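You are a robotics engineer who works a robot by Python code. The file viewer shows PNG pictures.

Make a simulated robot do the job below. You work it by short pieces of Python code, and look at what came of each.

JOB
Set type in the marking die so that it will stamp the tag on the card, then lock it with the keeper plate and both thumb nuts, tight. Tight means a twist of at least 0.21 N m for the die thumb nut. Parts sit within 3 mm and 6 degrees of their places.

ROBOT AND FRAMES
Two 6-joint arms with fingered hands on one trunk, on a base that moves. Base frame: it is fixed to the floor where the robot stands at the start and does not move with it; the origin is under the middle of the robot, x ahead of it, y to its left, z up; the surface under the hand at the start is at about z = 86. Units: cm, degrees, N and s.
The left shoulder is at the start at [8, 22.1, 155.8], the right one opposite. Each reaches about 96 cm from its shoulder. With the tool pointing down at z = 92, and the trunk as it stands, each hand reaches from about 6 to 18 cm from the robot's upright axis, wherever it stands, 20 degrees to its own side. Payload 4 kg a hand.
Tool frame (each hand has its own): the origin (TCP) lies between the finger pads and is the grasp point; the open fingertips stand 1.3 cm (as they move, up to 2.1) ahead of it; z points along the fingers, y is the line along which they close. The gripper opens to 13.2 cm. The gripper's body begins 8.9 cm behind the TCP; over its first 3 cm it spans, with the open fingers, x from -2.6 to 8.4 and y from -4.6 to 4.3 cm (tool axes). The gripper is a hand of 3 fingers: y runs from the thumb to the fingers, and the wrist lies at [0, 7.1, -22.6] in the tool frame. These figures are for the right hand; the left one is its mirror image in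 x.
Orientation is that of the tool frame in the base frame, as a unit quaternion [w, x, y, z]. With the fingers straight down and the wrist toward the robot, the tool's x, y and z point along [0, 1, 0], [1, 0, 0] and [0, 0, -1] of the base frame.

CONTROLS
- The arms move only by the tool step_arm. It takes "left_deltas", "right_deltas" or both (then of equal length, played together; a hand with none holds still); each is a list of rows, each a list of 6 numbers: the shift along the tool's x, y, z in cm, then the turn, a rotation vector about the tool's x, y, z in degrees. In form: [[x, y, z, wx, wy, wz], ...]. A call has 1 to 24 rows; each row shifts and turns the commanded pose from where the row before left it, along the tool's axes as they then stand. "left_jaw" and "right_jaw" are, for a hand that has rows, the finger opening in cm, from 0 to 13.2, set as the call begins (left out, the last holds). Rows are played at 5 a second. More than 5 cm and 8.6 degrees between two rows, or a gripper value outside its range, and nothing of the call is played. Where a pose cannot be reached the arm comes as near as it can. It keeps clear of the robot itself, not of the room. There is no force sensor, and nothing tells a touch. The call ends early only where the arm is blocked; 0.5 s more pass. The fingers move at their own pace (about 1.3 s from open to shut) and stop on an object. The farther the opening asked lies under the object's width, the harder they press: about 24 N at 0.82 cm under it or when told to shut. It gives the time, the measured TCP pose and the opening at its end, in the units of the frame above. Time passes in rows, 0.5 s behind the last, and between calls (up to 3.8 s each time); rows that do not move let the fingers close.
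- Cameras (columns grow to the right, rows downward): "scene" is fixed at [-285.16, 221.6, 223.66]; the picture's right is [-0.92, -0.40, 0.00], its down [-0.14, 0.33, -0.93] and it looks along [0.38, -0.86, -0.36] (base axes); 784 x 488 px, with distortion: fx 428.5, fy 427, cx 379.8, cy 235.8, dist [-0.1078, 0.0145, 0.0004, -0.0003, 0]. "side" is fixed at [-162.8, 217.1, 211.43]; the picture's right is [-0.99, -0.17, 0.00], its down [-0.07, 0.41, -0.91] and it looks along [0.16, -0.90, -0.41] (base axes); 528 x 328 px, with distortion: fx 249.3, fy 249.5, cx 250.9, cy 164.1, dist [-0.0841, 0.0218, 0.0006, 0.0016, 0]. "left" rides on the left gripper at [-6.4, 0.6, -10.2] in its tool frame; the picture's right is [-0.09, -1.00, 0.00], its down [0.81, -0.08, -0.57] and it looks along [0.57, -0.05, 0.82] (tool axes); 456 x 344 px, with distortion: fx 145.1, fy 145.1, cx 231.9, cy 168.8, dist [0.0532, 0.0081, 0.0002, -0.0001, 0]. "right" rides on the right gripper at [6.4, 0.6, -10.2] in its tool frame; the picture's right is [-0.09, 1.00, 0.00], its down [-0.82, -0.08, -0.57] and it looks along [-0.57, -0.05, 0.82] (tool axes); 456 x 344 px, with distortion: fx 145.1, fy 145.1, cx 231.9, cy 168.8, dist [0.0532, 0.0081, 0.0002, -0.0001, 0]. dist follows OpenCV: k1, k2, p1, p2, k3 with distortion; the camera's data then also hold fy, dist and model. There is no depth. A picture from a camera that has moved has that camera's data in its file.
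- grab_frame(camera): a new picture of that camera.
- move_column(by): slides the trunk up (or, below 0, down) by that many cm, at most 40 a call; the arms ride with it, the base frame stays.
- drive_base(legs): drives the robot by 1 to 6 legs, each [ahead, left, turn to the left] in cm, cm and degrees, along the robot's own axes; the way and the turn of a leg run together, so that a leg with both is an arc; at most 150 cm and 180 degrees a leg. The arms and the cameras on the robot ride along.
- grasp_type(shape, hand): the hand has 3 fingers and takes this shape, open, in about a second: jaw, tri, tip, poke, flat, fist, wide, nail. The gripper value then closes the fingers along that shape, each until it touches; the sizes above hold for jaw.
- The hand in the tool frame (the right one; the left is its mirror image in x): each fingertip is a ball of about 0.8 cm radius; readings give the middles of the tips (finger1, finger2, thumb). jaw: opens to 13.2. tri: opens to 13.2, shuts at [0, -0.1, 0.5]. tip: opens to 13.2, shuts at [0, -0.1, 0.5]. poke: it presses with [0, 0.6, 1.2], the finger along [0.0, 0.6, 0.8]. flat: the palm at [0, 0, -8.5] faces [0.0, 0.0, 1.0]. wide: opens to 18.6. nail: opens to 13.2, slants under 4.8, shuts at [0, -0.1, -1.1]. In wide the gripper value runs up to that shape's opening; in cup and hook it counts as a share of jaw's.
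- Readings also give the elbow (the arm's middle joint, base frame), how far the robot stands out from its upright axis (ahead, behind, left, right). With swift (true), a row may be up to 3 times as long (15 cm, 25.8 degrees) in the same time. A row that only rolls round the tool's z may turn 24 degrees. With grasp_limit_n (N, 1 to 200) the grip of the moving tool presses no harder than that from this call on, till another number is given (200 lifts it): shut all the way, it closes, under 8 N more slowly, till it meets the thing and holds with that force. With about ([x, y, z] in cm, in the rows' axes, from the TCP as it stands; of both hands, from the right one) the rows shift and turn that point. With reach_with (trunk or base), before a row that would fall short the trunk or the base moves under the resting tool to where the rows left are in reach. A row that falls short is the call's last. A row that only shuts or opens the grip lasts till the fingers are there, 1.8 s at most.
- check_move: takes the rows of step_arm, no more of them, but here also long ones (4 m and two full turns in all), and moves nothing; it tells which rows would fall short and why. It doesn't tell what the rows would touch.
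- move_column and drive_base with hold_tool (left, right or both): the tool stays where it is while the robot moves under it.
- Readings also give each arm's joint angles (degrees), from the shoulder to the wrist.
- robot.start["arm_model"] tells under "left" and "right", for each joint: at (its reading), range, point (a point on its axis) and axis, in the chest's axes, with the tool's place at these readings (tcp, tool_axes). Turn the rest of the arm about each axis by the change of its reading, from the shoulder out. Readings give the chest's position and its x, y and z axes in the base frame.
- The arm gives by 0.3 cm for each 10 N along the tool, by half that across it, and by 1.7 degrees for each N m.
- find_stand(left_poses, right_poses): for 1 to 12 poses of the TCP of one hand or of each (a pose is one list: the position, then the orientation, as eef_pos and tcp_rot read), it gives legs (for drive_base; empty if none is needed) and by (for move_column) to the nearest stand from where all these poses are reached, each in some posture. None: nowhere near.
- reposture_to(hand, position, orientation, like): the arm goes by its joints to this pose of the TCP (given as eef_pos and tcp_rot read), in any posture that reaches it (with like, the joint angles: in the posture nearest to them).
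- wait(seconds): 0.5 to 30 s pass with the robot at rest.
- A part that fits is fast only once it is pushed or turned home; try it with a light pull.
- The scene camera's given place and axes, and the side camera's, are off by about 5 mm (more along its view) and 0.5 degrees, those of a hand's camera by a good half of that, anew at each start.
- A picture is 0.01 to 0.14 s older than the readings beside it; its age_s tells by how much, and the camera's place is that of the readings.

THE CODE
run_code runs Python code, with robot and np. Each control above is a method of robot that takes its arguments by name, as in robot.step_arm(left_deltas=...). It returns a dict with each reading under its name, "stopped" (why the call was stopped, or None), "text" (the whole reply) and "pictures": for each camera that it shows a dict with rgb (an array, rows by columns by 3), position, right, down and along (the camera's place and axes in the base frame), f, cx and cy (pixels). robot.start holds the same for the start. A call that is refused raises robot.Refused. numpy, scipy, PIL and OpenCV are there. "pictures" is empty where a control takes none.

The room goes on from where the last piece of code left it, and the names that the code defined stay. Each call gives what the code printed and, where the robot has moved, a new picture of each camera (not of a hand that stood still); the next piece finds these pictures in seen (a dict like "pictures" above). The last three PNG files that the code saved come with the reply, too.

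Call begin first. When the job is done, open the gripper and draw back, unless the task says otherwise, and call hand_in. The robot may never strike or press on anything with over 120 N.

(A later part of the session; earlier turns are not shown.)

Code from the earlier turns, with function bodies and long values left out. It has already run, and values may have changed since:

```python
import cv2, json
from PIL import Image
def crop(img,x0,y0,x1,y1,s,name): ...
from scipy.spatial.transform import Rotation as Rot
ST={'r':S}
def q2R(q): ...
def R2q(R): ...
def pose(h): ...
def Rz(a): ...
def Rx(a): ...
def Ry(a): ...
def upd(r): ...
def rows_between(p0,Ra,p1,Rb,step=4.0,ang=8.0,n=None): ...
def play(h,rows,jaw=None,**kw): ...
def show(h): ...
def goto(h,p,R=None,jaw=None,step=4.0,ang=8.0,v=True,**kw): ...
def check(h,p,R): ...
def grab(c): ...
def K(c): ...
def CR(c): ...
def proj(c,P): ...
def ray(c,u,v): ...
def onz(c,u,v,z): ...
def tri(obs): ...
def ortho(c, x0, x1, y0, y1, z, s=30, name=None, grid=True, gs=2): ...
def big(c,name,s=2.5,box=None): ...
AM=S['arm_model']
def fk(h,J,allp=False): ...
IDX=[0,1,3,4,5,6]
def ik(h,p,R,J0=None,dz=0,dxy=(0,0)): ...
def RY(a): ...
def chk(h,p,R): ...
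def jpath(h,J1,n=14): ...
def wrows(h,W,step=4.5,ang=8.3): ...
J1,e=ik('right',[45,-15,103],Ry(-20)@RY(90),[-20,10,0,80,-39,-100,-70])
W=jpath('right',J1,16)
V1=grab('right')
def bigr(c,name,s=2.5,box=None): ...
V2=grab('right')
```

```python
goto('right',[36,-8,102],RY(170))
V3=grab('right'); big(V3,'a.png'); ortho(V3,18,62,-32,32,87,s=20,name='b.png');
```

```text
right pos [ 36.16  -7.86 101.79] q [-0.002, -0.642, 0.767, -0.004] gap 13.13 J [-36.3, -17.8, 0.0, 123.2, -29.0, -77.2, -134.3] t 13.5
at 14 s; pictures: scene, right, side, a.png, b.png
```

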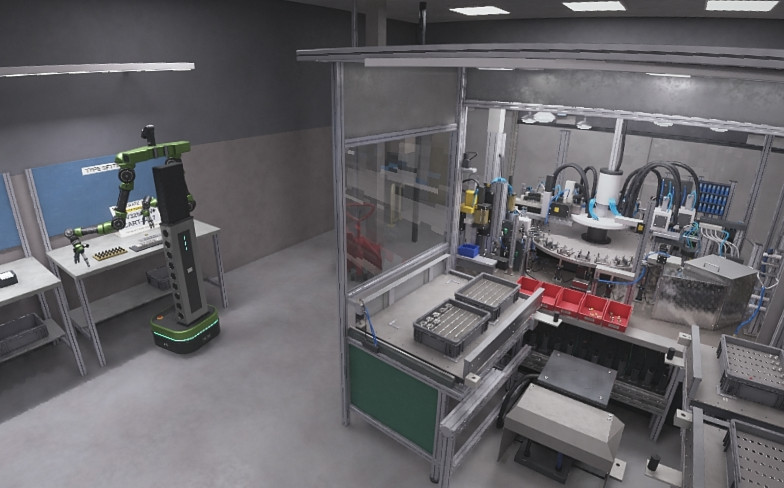

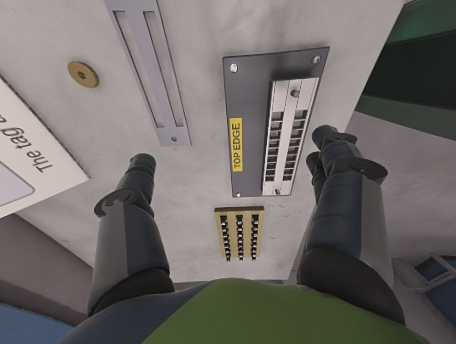

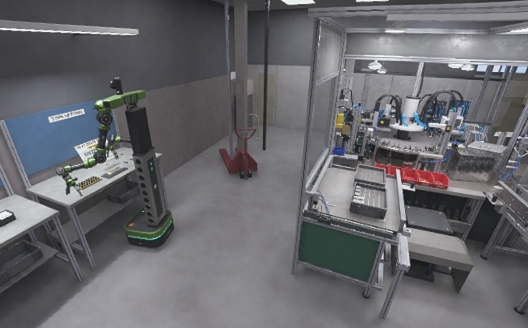

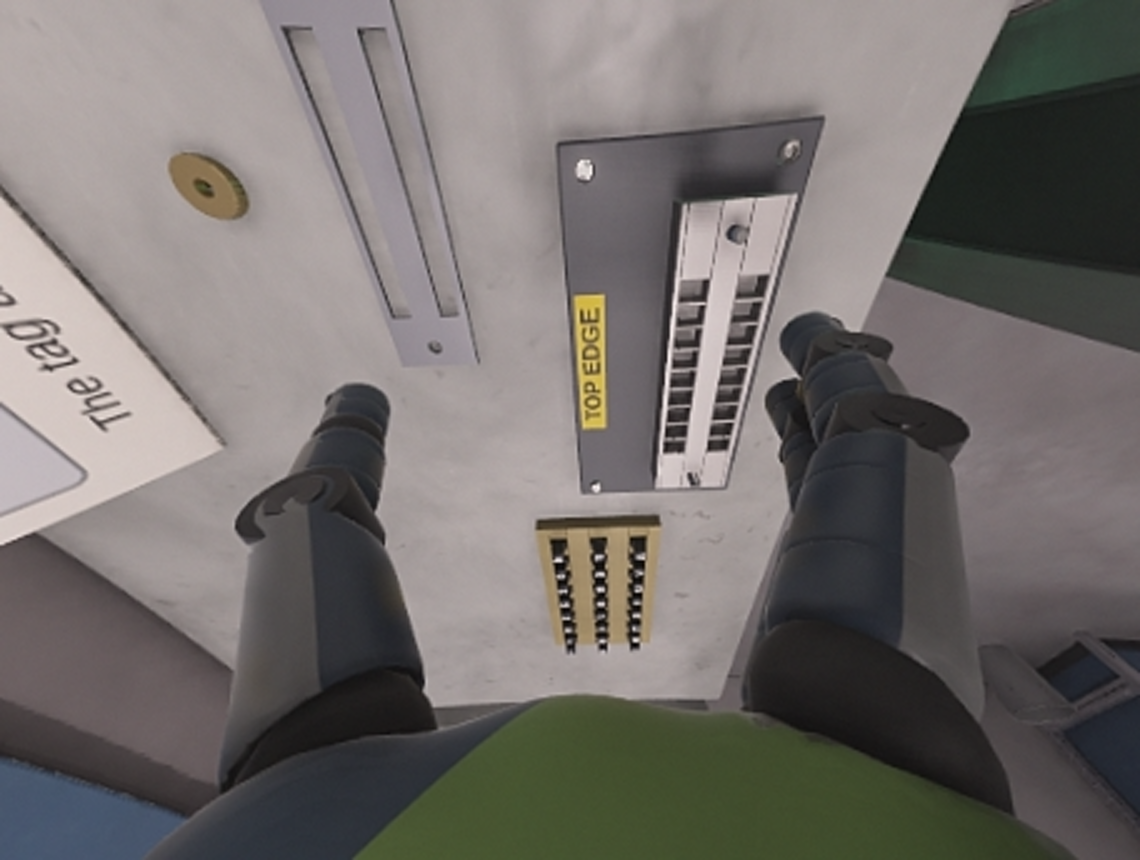

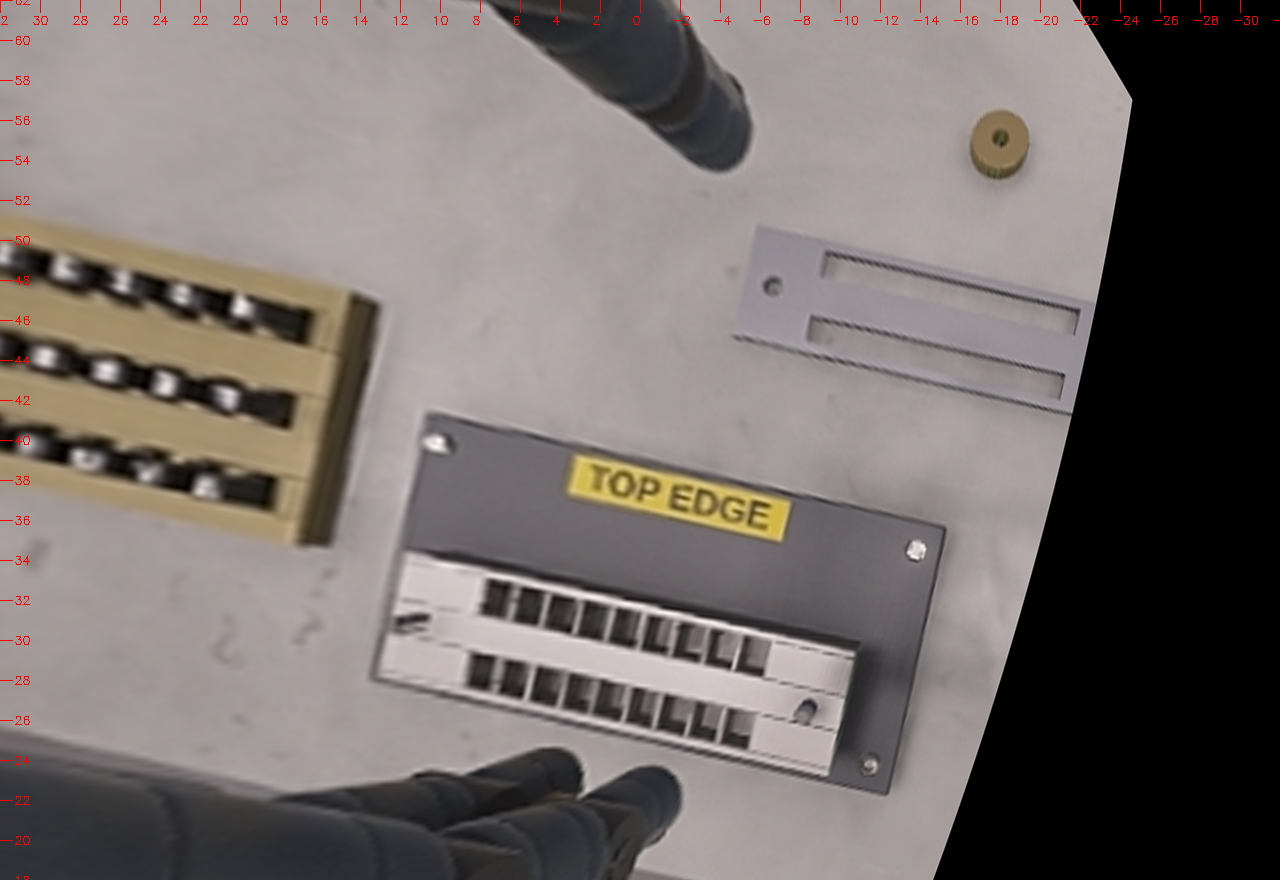

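```python
VS=[V1,V2,V3]
goto('right',[30,-4,95],RY(168))
V4=grab('right'); big(V4,'a.png')
print(chk('right',[42,18,96],RY(168)))
goto('right',[34,6,97],RY(168))
V5=grab('right')
goto('right',[42,20,96],RY(168))
V6=grab('right'); big(V6,'b.png')
print(chk('right',[44,30,96],RY(168)))
goto('right',[44,30,96],RY(168))
V7=grab('right'); big(V7,'c.png')
```

```text
right pos [29.85 -4.19 95.14] q [0.003, -0.627, 0.779, 0.002] gap 13.13 J [-52.4, -21.6, 0.0, 114.8, -36.6, -76.3, -111.7] t 15.0
(array([ -57.,   18.,    0.,   73.,  -38.,  -78., -108.]), 0)
right pos [34.08  5.84 96.89] q [0.0, -0.63, 0.777, 0.0] gap 13.13 J [-57.0, -4.8, 0.0, 103.6, -37.1, -83.6, -111.9] t 16.2
right pos [41.71 20.14 96.09] q [0.0, -0.63, 0.777, 0.0] gap 13.13 J [-58.4, 20.4, 0.0, 70.5, -38.1, -78.2, -105.9] t 17.8
(array([-61.,  45.,   0.,  29., -42., -67., -92.]), 0)
right pos [44.33 30.11 95.95] q [0.0, -0.63, 0.777, 0.001] gap 13.13 J [-61.1, 44.2, 0.0, 30.2, -41.8, -67.1, -92.5] t 19.7
at 20 s; pictures: scene, right, side, a.png, b.png, c.png
```

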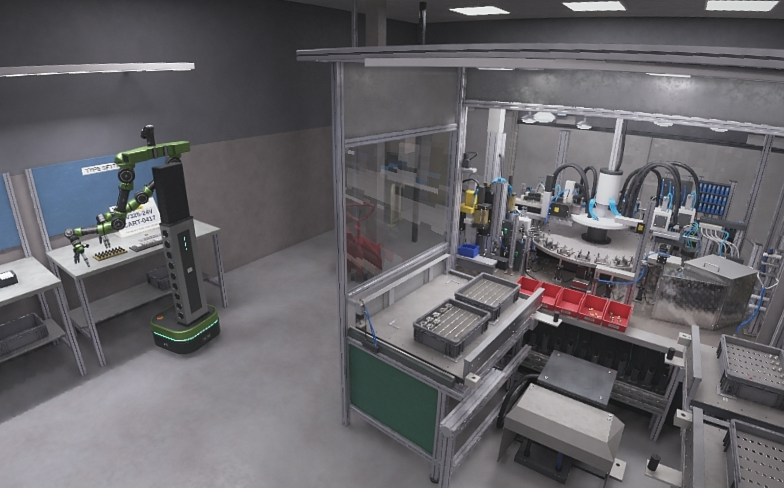

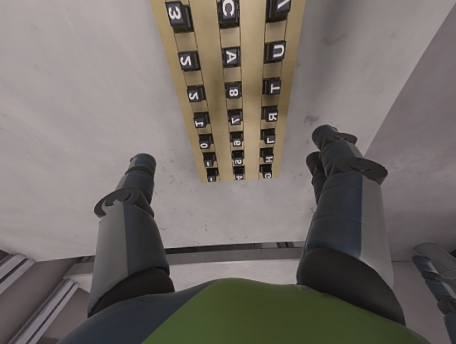

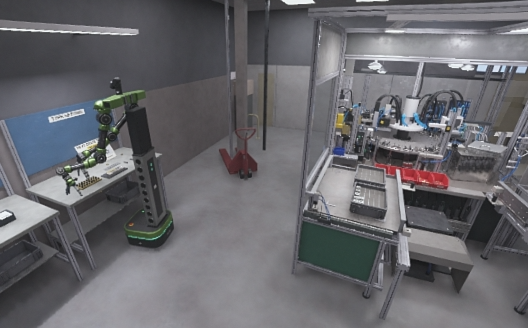

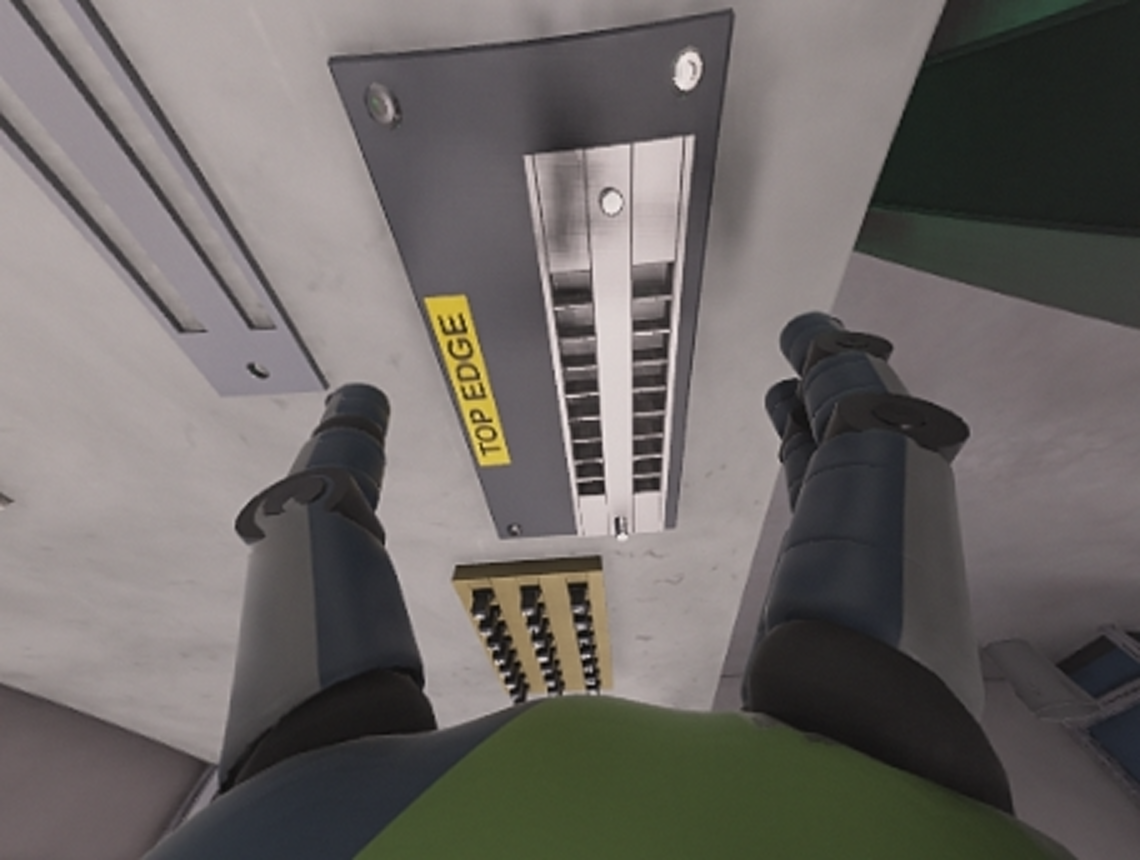

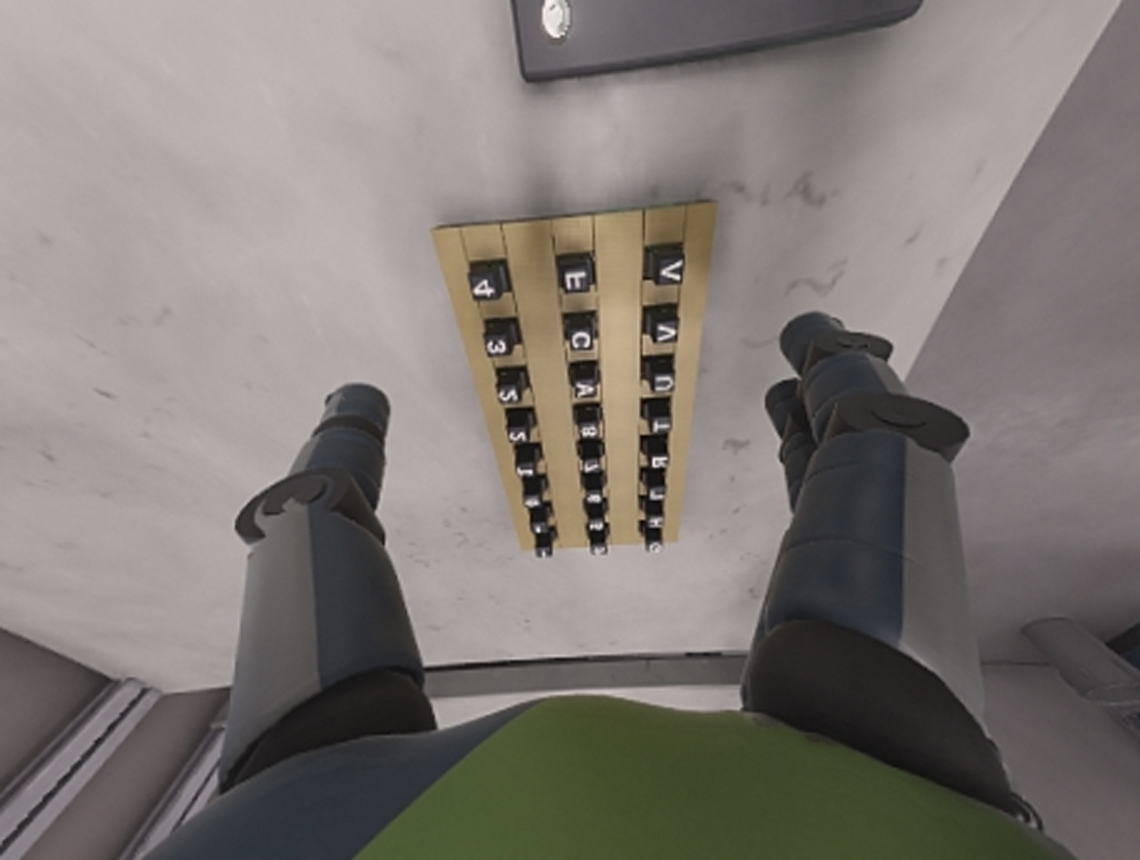

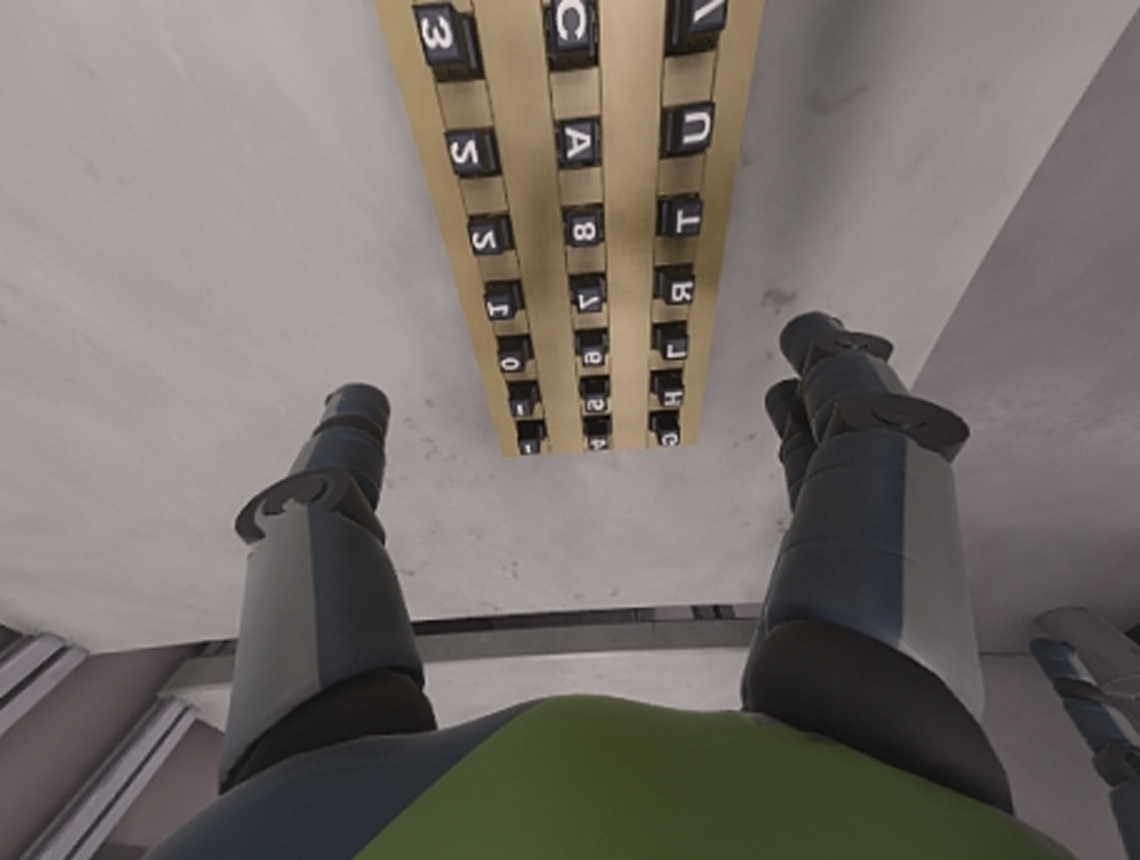

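```python
def px(u,v,s=2.5): return ((u+.5)/s-.5,(v+.5)/s-.5)
print(tri([(V6,*px(585,389)),(V7,*px(578,143))]))
print(tri([(V6,*px(497,346)),(V7,*px(437,33))]))
print(tri([(V6,*px(662,383)),(V7,*px(697,127))]))
print('case corner',tri([(V6,*px(520,549)),(V7,*px(503,457))]))
print('case corner near',tri([(V6,*px(432,229)),(V4,*px(452,580)),(V3,*px(536,531))]))
print('case corner near2',tri([(V6,*px(717,201)),(V4,*px(603,569)),(V3,*px(661,527))]))
print('stud R',tri([(V4,*px(611,202)),(V3,*px(736,234))]))
print('die corner',tri([(V4,*px(525,155)),(V3,*px(682,203))]),tri([(V4,*px(694,135)),(V3,*px(797,194))]))
print('base corner',tri([(V4,*px(330,60)),(V3,*px(557,145))]),tri([(V4,*px(733,12)),(V3,*px(823,118))]))
ortho(V7,34,54,18,40,89,s=50,name='a.png');ortho(V6,34,54,12,34,89,s=50,name='b.png');
```

```text
(array([42.53, 23.25, 89.28]), [array([0.3, 0. ]), array([-0.4, -0. ])])
(array([45.96, 19.6 , 89.33]), [array([ 0.4, -0. ]), array([-0.7, -0.1])])
(array([38.48, 24.12, 89.33]), [array([0.7, 0.1]), array([-1.1,  0. ])])
case corner (array([52.54, 37.67, 87.08]), [array([ 0.5, -0.1]), array([-0.6,  0.1])])
case corner near (array([47.21, 14.28, 87.23]), [array([-0.4,  0.2]), array([-0.1,  0.3]), array([ 0.2, -0.3])])
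case corner near2 (array([34.6 , 17.09, 87.1 ]), [array([-0.4,  0.4]), array([-0.2,  0.7]), array([ 0.3, -0.5])])
stud R (array([27.16, -8.78, 89.16]), [array([ 0. , -0.2]), array([-0. ,  0.1])])
die corner (array([ 29.74, -10.99,  88.58]), [array([-0. , -0.1]), array([-0. ,  0.1])]) (array([23.94, -9.66, 88.64]), [array([-0.,  0.]), array([ 0., -0.])])
base corner (array([ 35.62, -15.3 ,  86.3 ]), [array([0.1, 0.8]), array([ 0.1, -0.4])]) (array([ 21.75, -12.27,  85.91]), [array([-0.2,  0.3]), array([ 0.1, -0.2])])
at 20 s; pictures: a.png, b.png
```

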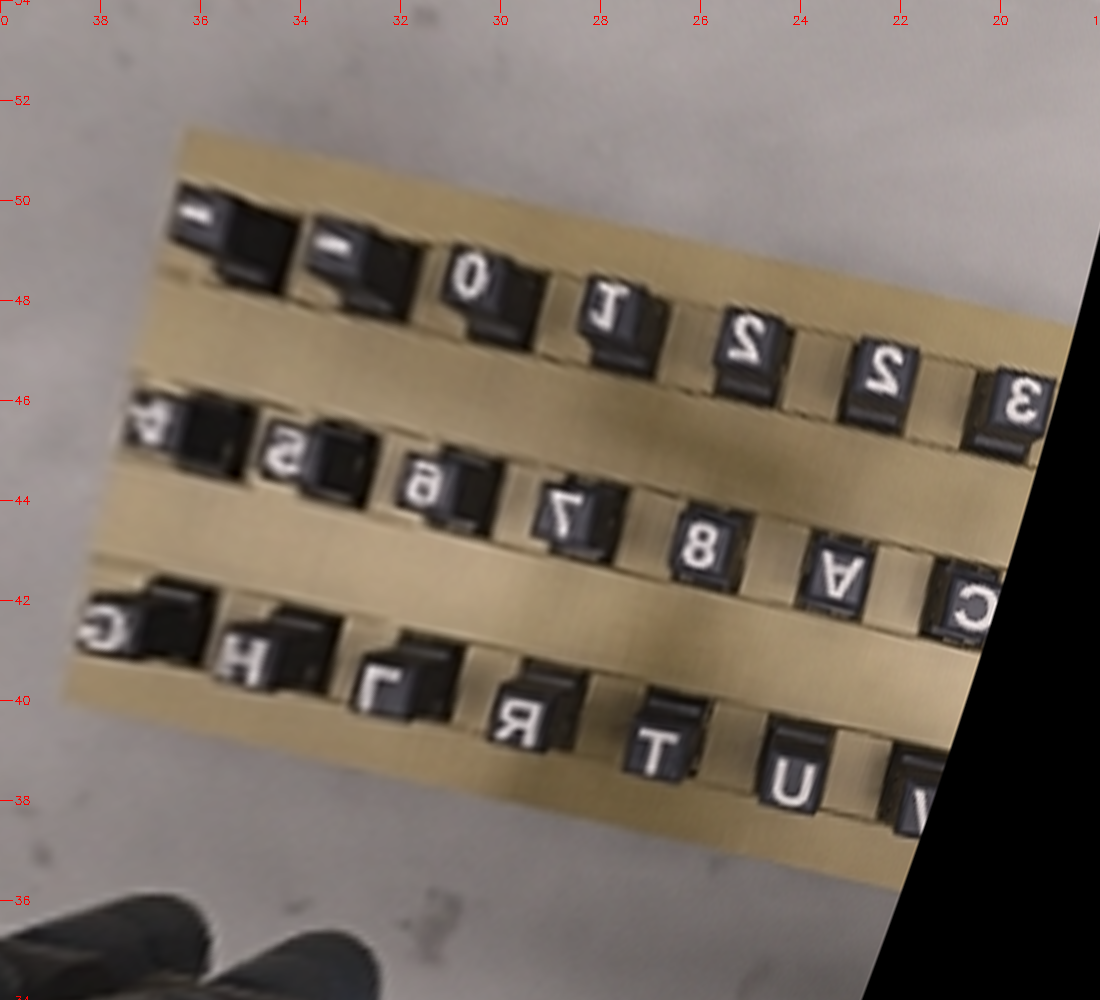

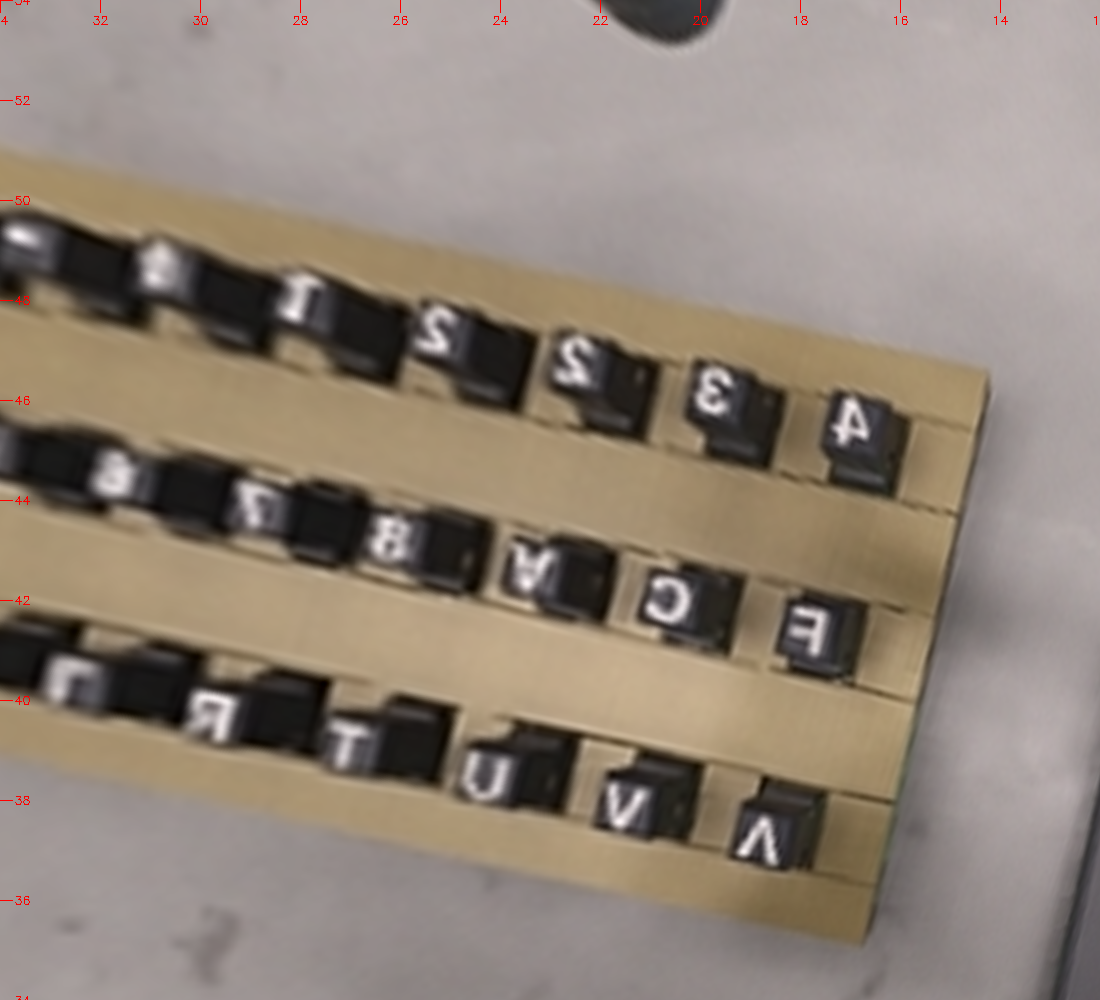

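```python
def margin(h,J):
    rg=np.array(AM[h]['range'])[IDX]; j=np.array(J)[IDX]
    return np.minimum(j-rg[:,0],rg[:,1]-j)
Ja=[-55,10,0,80,-38,-78,-108]; Jb=[-45,25,0,55,35,-100,60]
case=[(50,36),(46,17),(41,38),(37,19)]; die=[(32,7),(25.5,-5),(29,-6),(28,7)]
for dxy,dz in (((0,0),0),((0,8),0),((0,12),0),((-4,10),0),((-4,14),2),((-6,12),0),((0,0),-6)):
    print(dxy,dz)
    for nm,pts,yaw,J0,zs in (('case168',case,168,Ja,(89,94)),('case-12',case,-12,Jb,(89,93)),('die168',die,168,Ja,(89,94)),('die-12',die,-12,Jb,(89,93)),('plate',[(45.5,-14.5)],168,Ja,(87,93))):
        ms=[];es=[]
        for p in pts:
            for z in zs:
                J,e=ik('right',[*p,z],RY(yaw),J0,dz,dxy); ms.append(margin('right',J)); es.append(e)
        print('   ',nm,np.min(ms,0),max(es))
print(ST['r']['text'])
```

```text
(0, 0) 0
    case168 [ 40.  70.  10. 115.  35.  64.] 8.48
    case-12 [ 51.  69.  10. 127.  12. 111.] 12.13
    die168 [ 41.  40.  31. 124.  30.  60.] 0.0
    die-12 [ 62.  51.  42. 128.   0. 107.] 2.61
    plate [ 91.  57.  46. 140.  58.  26.] 0.0
(0, 8) 0
    case168 [ 43.  70.  10. 115.  36.  56.] 3.68
    case-12 [ 55.  71.  10. 128.   4. 113.] 8.01
    die168 [ 48.  30.  26. 125.  35.  47.] 0.0
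    die-12 [ 71.  43.  37. 132.   0. 116.] 4.66
    plate [105.  55.  44. 151.  62.   9.] 0.0
(0, 12) 0
    case168 [ 45.  65.  10. 115.  38.  52.] 1.42
    case-12 [ 58.  72.  10. 129.   1. 116.] 6.12
    die168 [ 53.  26.  24. 125.  40.  34.] 0.0
    die-12 [ 76.  41.  36. 135.   0. 121.] 5.51
    plate [101.  55.  44. 158.  63.   0.] 0.06
(-4, 10) 0
    case168 [ 47.  71.  10. 115.  40.  52.] 4.25
    case-12 [ 59.  70.  10. 130.   3. 119.] 9.08
    die168 [ 57.  33.  27. 126.  41.  34.] 0.0
    die-12 [ 76.  47.  42. 135.   0. 122.] 5.75
    plate [105.  61.  50. 155.  62.   5.] 0.0
(-4, 14) 2
    case168 [ 50.  67.  10. 114.  44.  49.] 3.16
    case-12 [ 61.  73.  10. 131.   3. 123.] 8.25
    die168 [ 64.  32.  30. 127.  48.  22.] 0.0
    die-12 [ 82.  48.  45. 139.   0. 129.] 5.15
    plate [ 99.  62.  54. 158.  66.   0.] 0.81
(-6, 12) 0
    case168 [ 50.  71.  10. 115.  42.  49.] 4.08
    case-12 [ 61.  70.  10. 131.   2. 122.] 9.24
    die168 [ 63.  35.  28. 128.  44.  25.] 0.0
    die-12 [ 80.  49.  44. 137.   0. 126.] 6.31
    plate [102.  64.  53. 157.  63.   1.] 0.0
(0, 0) -6
    case168 [ 40.  66.  10. 118.  28.  57.] 5.72
    case-12 [ 51.  65.  10. 127.   3. 104.] 9.61
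    die168 [ 41.  40.  21. 125.  22.  54.] 0.0
    die-12 [ 60.  47.  31. 126.   0. 100.] 5.93
    plate [ 91.  57.  36. 143.  48.  22.] 0.0
clock: 19.7
left_eef_pos: [28.45, 59.46, 94.02]
left_tcp_rot: [0.0, 0.707, 0.707, -0.001]
left_finger_gap: 13.22
left_shape: jaw
left_fingertips: [[-1.18, 7.36, 0.53], [1.15, 7.39, 0.49], [0.04, -7.45, 0.44]]
left_joint angles: [53.6, 12.5, 0.0, 78.5, -34.3, -113.3, -61.2]
left_elbow: [14.93, 31.79, 119.89]
right_eef_pos: [44.33, 30.11, 95.95]
right_tcp_rot: [0.0, -0.63, 0.777, 0.001]
right_finger_gap: 13.13
right_shape: jaw
right_fingertips: [[1.24, 7.41, 0.47], [-1.19, 7.41, 0.45], [-0.02, -7.52, 0.4]]
right_joint angles: [-61.1, 44.2, 0.0, 30.2, -41.8, -67.1, -92.5]
right_elbow: [21.87, 3.28, 131.66]
right joints allow a turn about the tool's z of: [0.0, -60.0]
trunk travel left (down, up): [-81.1, 2.9]
robot x, y, heading: [-0.01, 0.4, 0.1]
stands out: [53.1, 29.0, 64.9, 31.8]
chest position: [0.25, 0.43, 155.8]
chest axes: [[1.0, 0.0, -0.0019], [0.0, 1.0, -0.0026], [0.0019, 0.0026, 1.0]]
at 20 s; pictures: none, as the robot has not moved
```

```python
flip=[(47.8,27.8),(42.5,23.2),(37.2,18.8)]
for dxy,dz in (((2,13),0),((2,13),-3),((2,16),0),((4,14),0),((0,16),-3),((0,20),0)):
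    print(dxy,dz)
    for nm,pts,yaw,J0,zs in (('case168',case,168,Ja,(89,94)),('die168',die,168,Ja,(89,94))):
        ms=[];es=[]
        for p in pts:
            for z in zs:
                J,e=ik('right',[*p,z],RY(yaw),J0,dz,dxy); ms.append(margin('right',J)); es.append(e)
        print('   ',nm,np.min(ms,0),max(es))
    for p in flip: print('    flip',p,[ik('right',[*p,z],RY(-12),Jb,dz,dxy) for z in (89,93)])
big(V6,'a.png',9,(165,75,295,180)); big(V7,'b.png',8,(150,0,310,130)); big(V4,'c.png',8,(190,40,300,170))
```

```text
(2, 13) 0
    case168 [ 44.  62.  10. 115.  36.  52.] 0.05
    die168 [ 50.  23.  23. 124.  39.  34.] 0.0
    flip (47.8, 27.8) [(array([-38.,  46.,   0.,  12.,  30., -87.,  41.]), 0.06), (array([ -38.,   35.,    0.,   41.,   30., -103.,   50.]), 0.0)]
    flip (42.5, 23.2) [(array([ -38.,   22.,    0.,   56.,   31., -104.,   50.]), 0.0), (array([ -38.,   20.,    0.,   66.,   32., -111.,   55.]), 0.0)]
    flip (37.2, 18.8) [(array([ -37.,    9.,    0.,   74.,   31., -109.,   53.]), 0.0), (array([ -37.,    8.,    0.,   82.,   33., -115.,   57.]), 0.0)]
(2, 13) -3
    case168 [ 44.  62.  35. 122.  32.  49.] 0.0
    die168 [ 50.  22.  18. 125.  35.  32.] 0.0
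    flip (47.8, 27.8) [(array([ -38.,   36.,    0.,   37.,   30., -100.,   48.]), 0.0), (array([ -38.,   33.,    0.,   51.,   31., -109.,   54.]), 0.0)]
    flip (42.5, 23.2) [(array([ -38.,   20.,    0.,   64.,   31., -109.,   54.]), 0.0), (array([ -38.,   19.,    0.,   72.,   33., -115.,   58.]), 0.3)]
    flip (37.2, 18.8) [(array([ -37.,    8.,    0.,   80.,   32., -113.,   56.]), 0.0), (array([ -38.,    7.,    0.,   87.,   34., -115.,   60.]), 1.9)]
(2, 16) 0
    case168 [ 45.  58.  36. 122.  38.  49.] 0.0
    die168 [ 55.  21.  23. 125.  43.  18.] 0.0
    flip (47.8, 27.8) [(array([-36.,  35.,   0.,  34.,  29., -98.,  44.]), 0.0), (array([ -36.,   30.,    0.,   49.,   30., -107.,   49.]), 0.0)]
    flip (42.5, 23.2) [(array([ -35.,   18.,    0.,   62.,   30., -107.,   49.]), 0.0), (array([ -35.,   16.,    0.,   71.,   31., -114.,   53.]), 0.0)]
    flip (37.2, 18.8) [(array([ -34.,    6.,    0.,   78.,   30., -111.,   50.]), 0.0), (array([ -35.,    5.,    0.,   85.,   31., -115.,   54.]), 0.99)]
(4, 14) 0
    case168 [ 42.  59.  33. 121.  35.  53.] 0.0
    die168 [ 46.  19.  22. 124.  38.  34.] 0.0
    flip (47.8, 27.8) [(array([-39.,  34.,   0.,  37.,  30., -97.,  47.]), 0.0), (array([ -39.,   29.,    0.,   51.,   31., -106.,   52.]), 0.0)]
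    flip (42.5, 23.2) [(array([ -38.,   17.,    0.,   63.,   31., -106.,   52.]), 0.0), (array([ -38.,   16.,    0.,   72.,   32., -112.,   56.]), 0.0)]
    flip (37.2, 18.8) [(array([ -38.,    5.,    0.,   79.,   32., -109.,   54.]), 0.0), (array([ -38.,    4.,    0.,   87.,   33., -115.,   58.]), 0.11)]
(0, 16) -3
    case168 [ 47.  60.  42. 124.  36.  45.] 0.0
    die168 [ 60.  23.  18. 127.  41.  14.] 0.0
    flip (47.8, 27.8) [(array([ -35.,   36.,    0.,   38.,   29., -102.,   46.]), 0.0), (array([ -34.,   32.,    0.,   51.,   30., -111.,   50.]), 0.0)]
    flip (42.5, 23.2) [(array([ -34.,   20.,    0.,   64.,   30., -112.,   50.]), 0.0), (array([ -34.,   19.,    0.,   71.,   31., -115.,   54.]), 1.37)]
    flip (37.2, 18.8) [(array([ -33.,    8.,    0.,   80.,   30., -115.,   51.]), 0.43), (array([ -34.,    6.,    0.,   87.,   31., -115.,   55.]), 3.09)]
(0, 20) 0
    case168 [ 49.  56.  43. 124.  39.  43.] 0.0
    die168 [ 69.  24.  24. 128.  52.   0.] 0.75
    flip (47.8, 27.8) [(array([ -31.,   33.,    0.,   37.,   27., -101.,   41.]), 0.0), (array([ -31.,   29.,    0.,   51.,   28., -110.,   46.]), 0.0)]
    flip (42.5, 23.2) [(array([ -30.,   17.,    0.,   63.,   27., -110.,   44.]), 0.0), (array([ -30.,   16.,    0.,   71.,   28., -115.,   48.]), 0.77)]
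    flip (37.2, 18.8) [(array([ -28.,    6.,    0.,   79.,   27., -114.,   44.]), 0.0), (array([ -29.,    3.,    0.,   86.,   28., -115.,   48.]), 2.42)]
at 20 s; pictures: a.png, b.png, c.png
```

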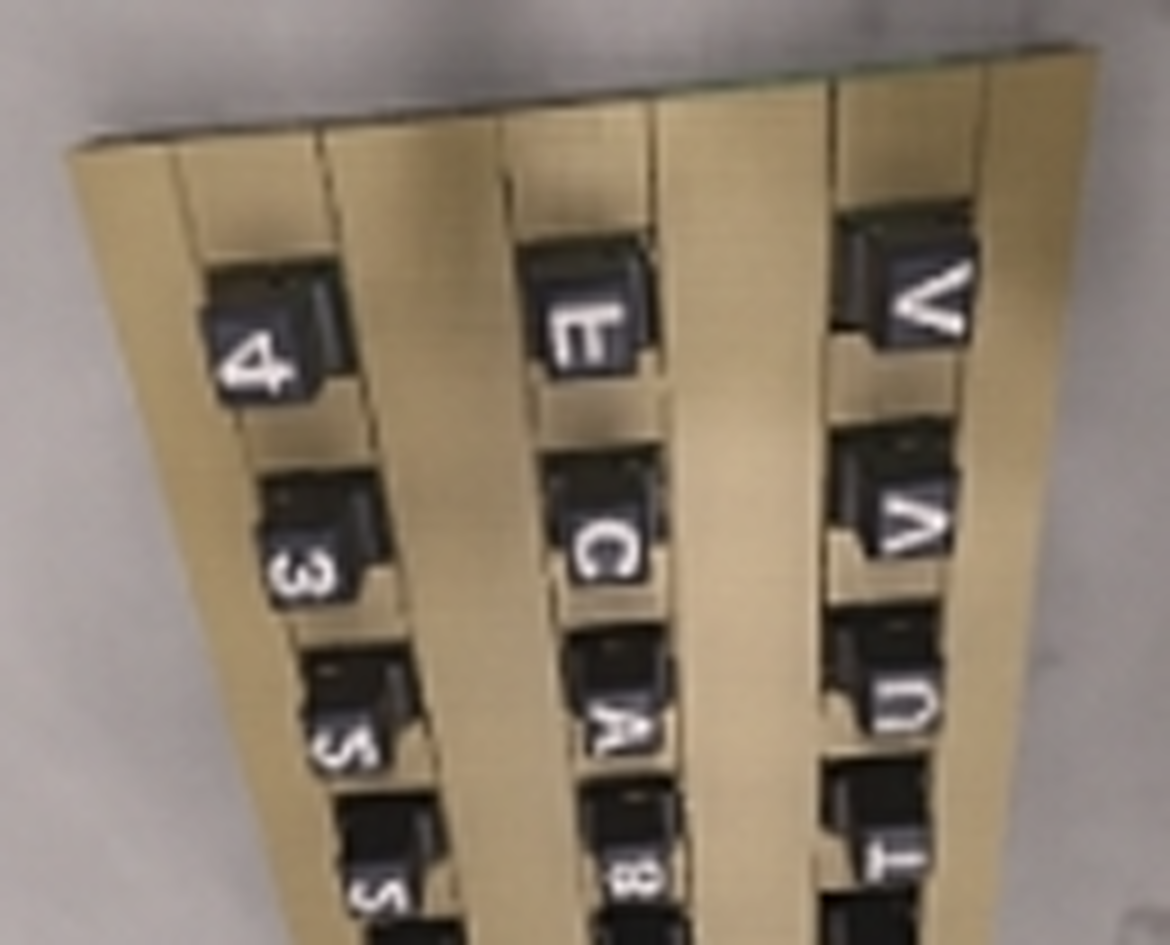

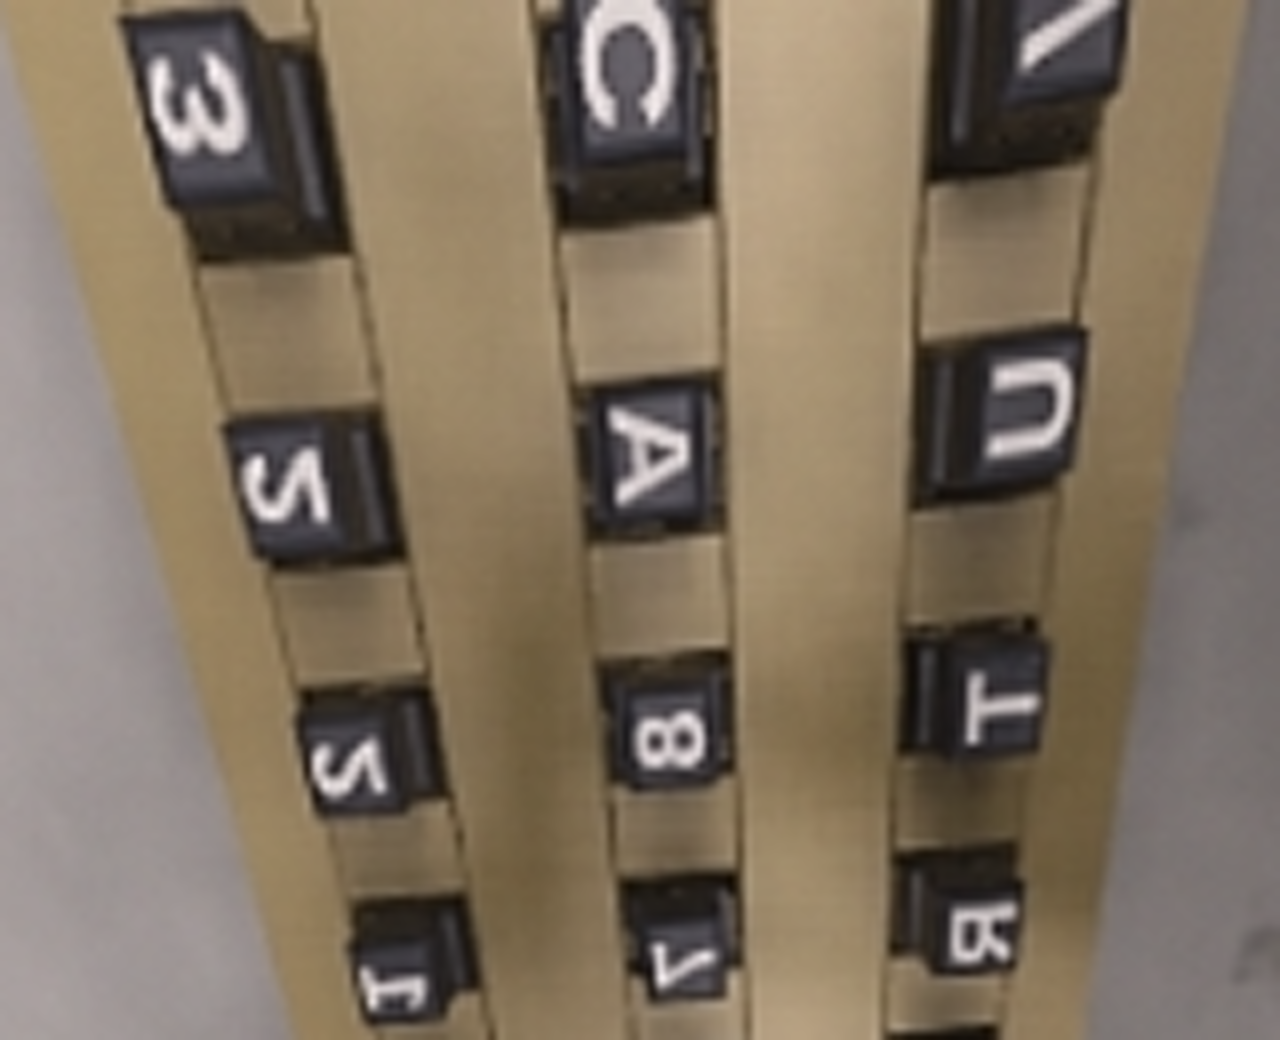

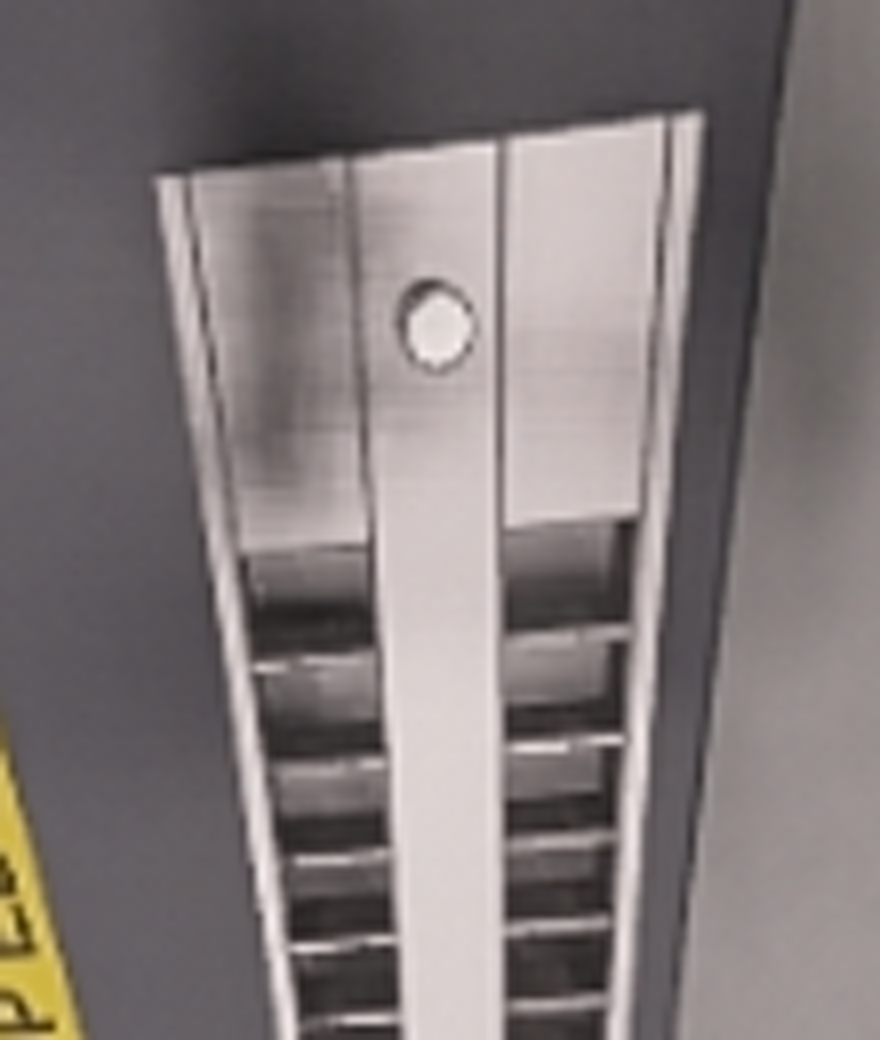

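```python
r=upd(robot.drive_base(legs=[[3,14.3,0]])); print(r['text'])
print(chk('right',[46,39,94],RY(168)))
```

```text
clock: 21.7
left_eef_pos: [31.29, 74.55, 94.09]
left_tcp_rot: [0.001, 0.707, 0.707, -0.002]
left_finger_gap: 13.22
left_shape: jaw
left_fingertips: [[-1.18, 7.36, 0.53], [1.15, 7.39, 0.49], [0.04, -7.45, 0.44]]
left_joint angles: [53.7, 12.6, 0.0, 78.5, -34.3, -113.2, -61.2]
left_elbow: [18.11, 46.4, 120.22]
right_eef_pos: [47.46, 44.96, 95.96]
right_tcp_rot: [0.0, -0.63, 0.776, 0.0]
right_finger_gap: 13.13
right_shape: jaw
right_fingertips: [[1.24, 7.41, 0.47], [-1.19, 7.41, 0.45], [-0.02, -7.52, 0.4]]
right_joint angles: [-61.2, 44.2, 0.0, 30.1, -41.8, -67.1, -92.5]
right_elbow: [25.0, 18.42, 131.6]
trunk travel left (down, up): [-81.1, 2.9]
robot x, y, heading: [2.86, 15.11, 0.3]
stands out: [53.1, 29.0, 65.1, 31.6]
chest position: [3.36, 15.55, 155.82]
chest axes: [[1.0, 0.0013, -0.0023], [-0.0013, 1.0, -0.0039], [0.0023, 0.0039, 1.0]]
(array([ -59.,   29.,    0.,   53.,  -40.,  -72., -100.]), 0)
at 22 s; pictures: scene, right, left, side
```

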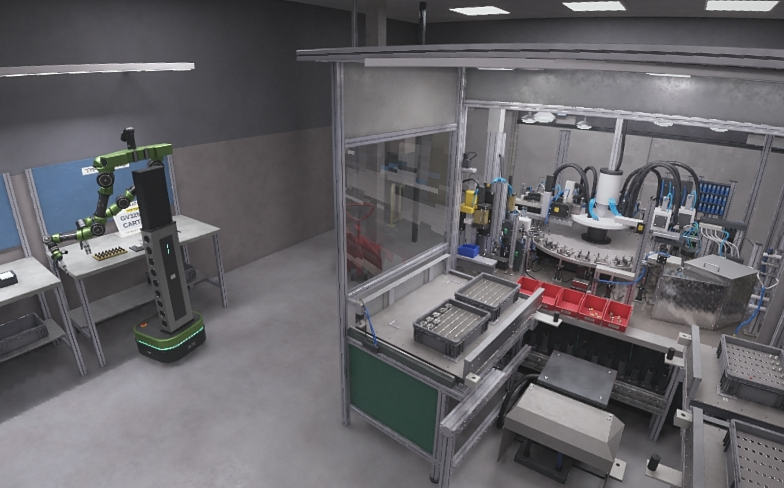

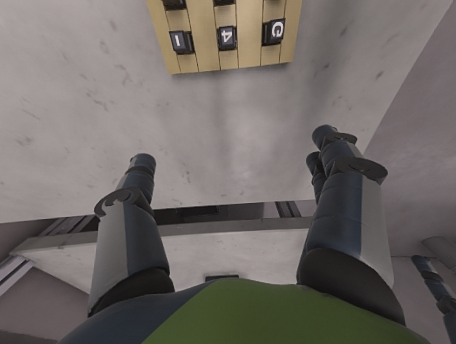

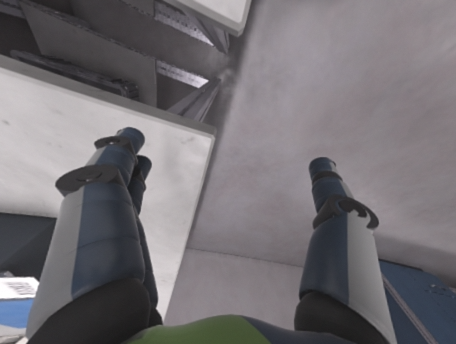

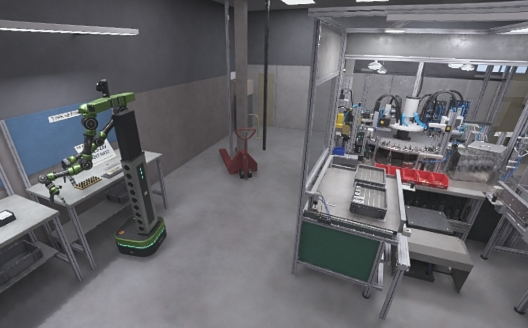

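```python
def snap(h='right'):
    r=robot.grab_frame(camera=h); c=dict(r['pictures'][h])
    if h+'_eef_pos' in r: upd(r)
    c['tp'],c['tR']=pose(h); c['tips']=np.array(ST['r'][h+'_fingertips']); c['gap']=ST['r'][h+'_finger_gap']; return c
CAL=[]
for p in ([45.7,39,92.5],[44.5,33.5,92.5],[43.3,28,92.5],[42.1,22.5,92.5]):
    goto('right',p,RY(168)); CAL.append(snap())
r=robot.grab_frame(camera='right'); print(r.keys())
for p,a in (([43,27,97],140),([44,27,95],100),([46,28,95],60),([47,29,94],20),([46,28,94],-12)):
    print(chk('right',p,RY(a)))
c=CAL[-1]; print(c['tR'].T@(c['position']-c['tp']), CR(c)@c['tR'])
ortho(CAL[0],37,53,27,40,89.3,s=70,name='a.png');ortho(CAL[1],36,52,21,34,89.3,s=70,name='b.png');ortho(CAL[3],35,51,14,27,89.3,s=70,name='c.png');
```

```text
right pos [45.76 38.97 92.57] q [0.0, -0.63, 0.776, 0.001] gap 13.13 J [-59.7, 29.8, 0.0, 49.8, -40.4, -70.2, -97.3] t 22.9
right pos [44.48 33.4  92.55] q [0.0, -0.63, 0.776, 0.001] gap 13.13 J [-57.6, 18.7, 0.0, 67.2, -38.8, -73.8, -103.3] t 24.0
right pos [43.1  27.99 92.37] q [-0.001, -0.627, 0.779, 0.001] gap 13.13 J [-55.5, 9.7, 0.0, 79.3, -37.9, -75.2, -106.7] t 25.1
right pos [42.08 22.57 92.66] q [-0.002, -0.631, 0.776, -0.004] gap 13.13 J [-52.4, 2.2, 0.0, 88.7, -37.3, -74.7, -111.0] t 26.7
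dict_keys(['stopped', 'text', 'taken', 'pictures'])
(array([-55.,  14.,   0.,  81., -40., -97., -89.]), 0)
(array([ -52.,   23.,    0.,   65.,  -31., -114.,  -54.]), 0)
(array([ -47.,   37.,    0.,   38.,   -9., -115.,  -14.]), 1.79)
(array([ -42.,   36.,    0.,   42.,   15., -114.,   24.]), 1.24)
(array([ -39.,   27.,    0.,   57., -148.,  109., -126.]), 23.37)
[  6.33   0.61 -10.27] [[-0.09  1.   -0.  ]
 [-0.81 -0.08 -0.57]
 [-0.57 -0.05  0.82]]
at 27 s; pictures: scene, right, side, a.png, b.png, c.png
```

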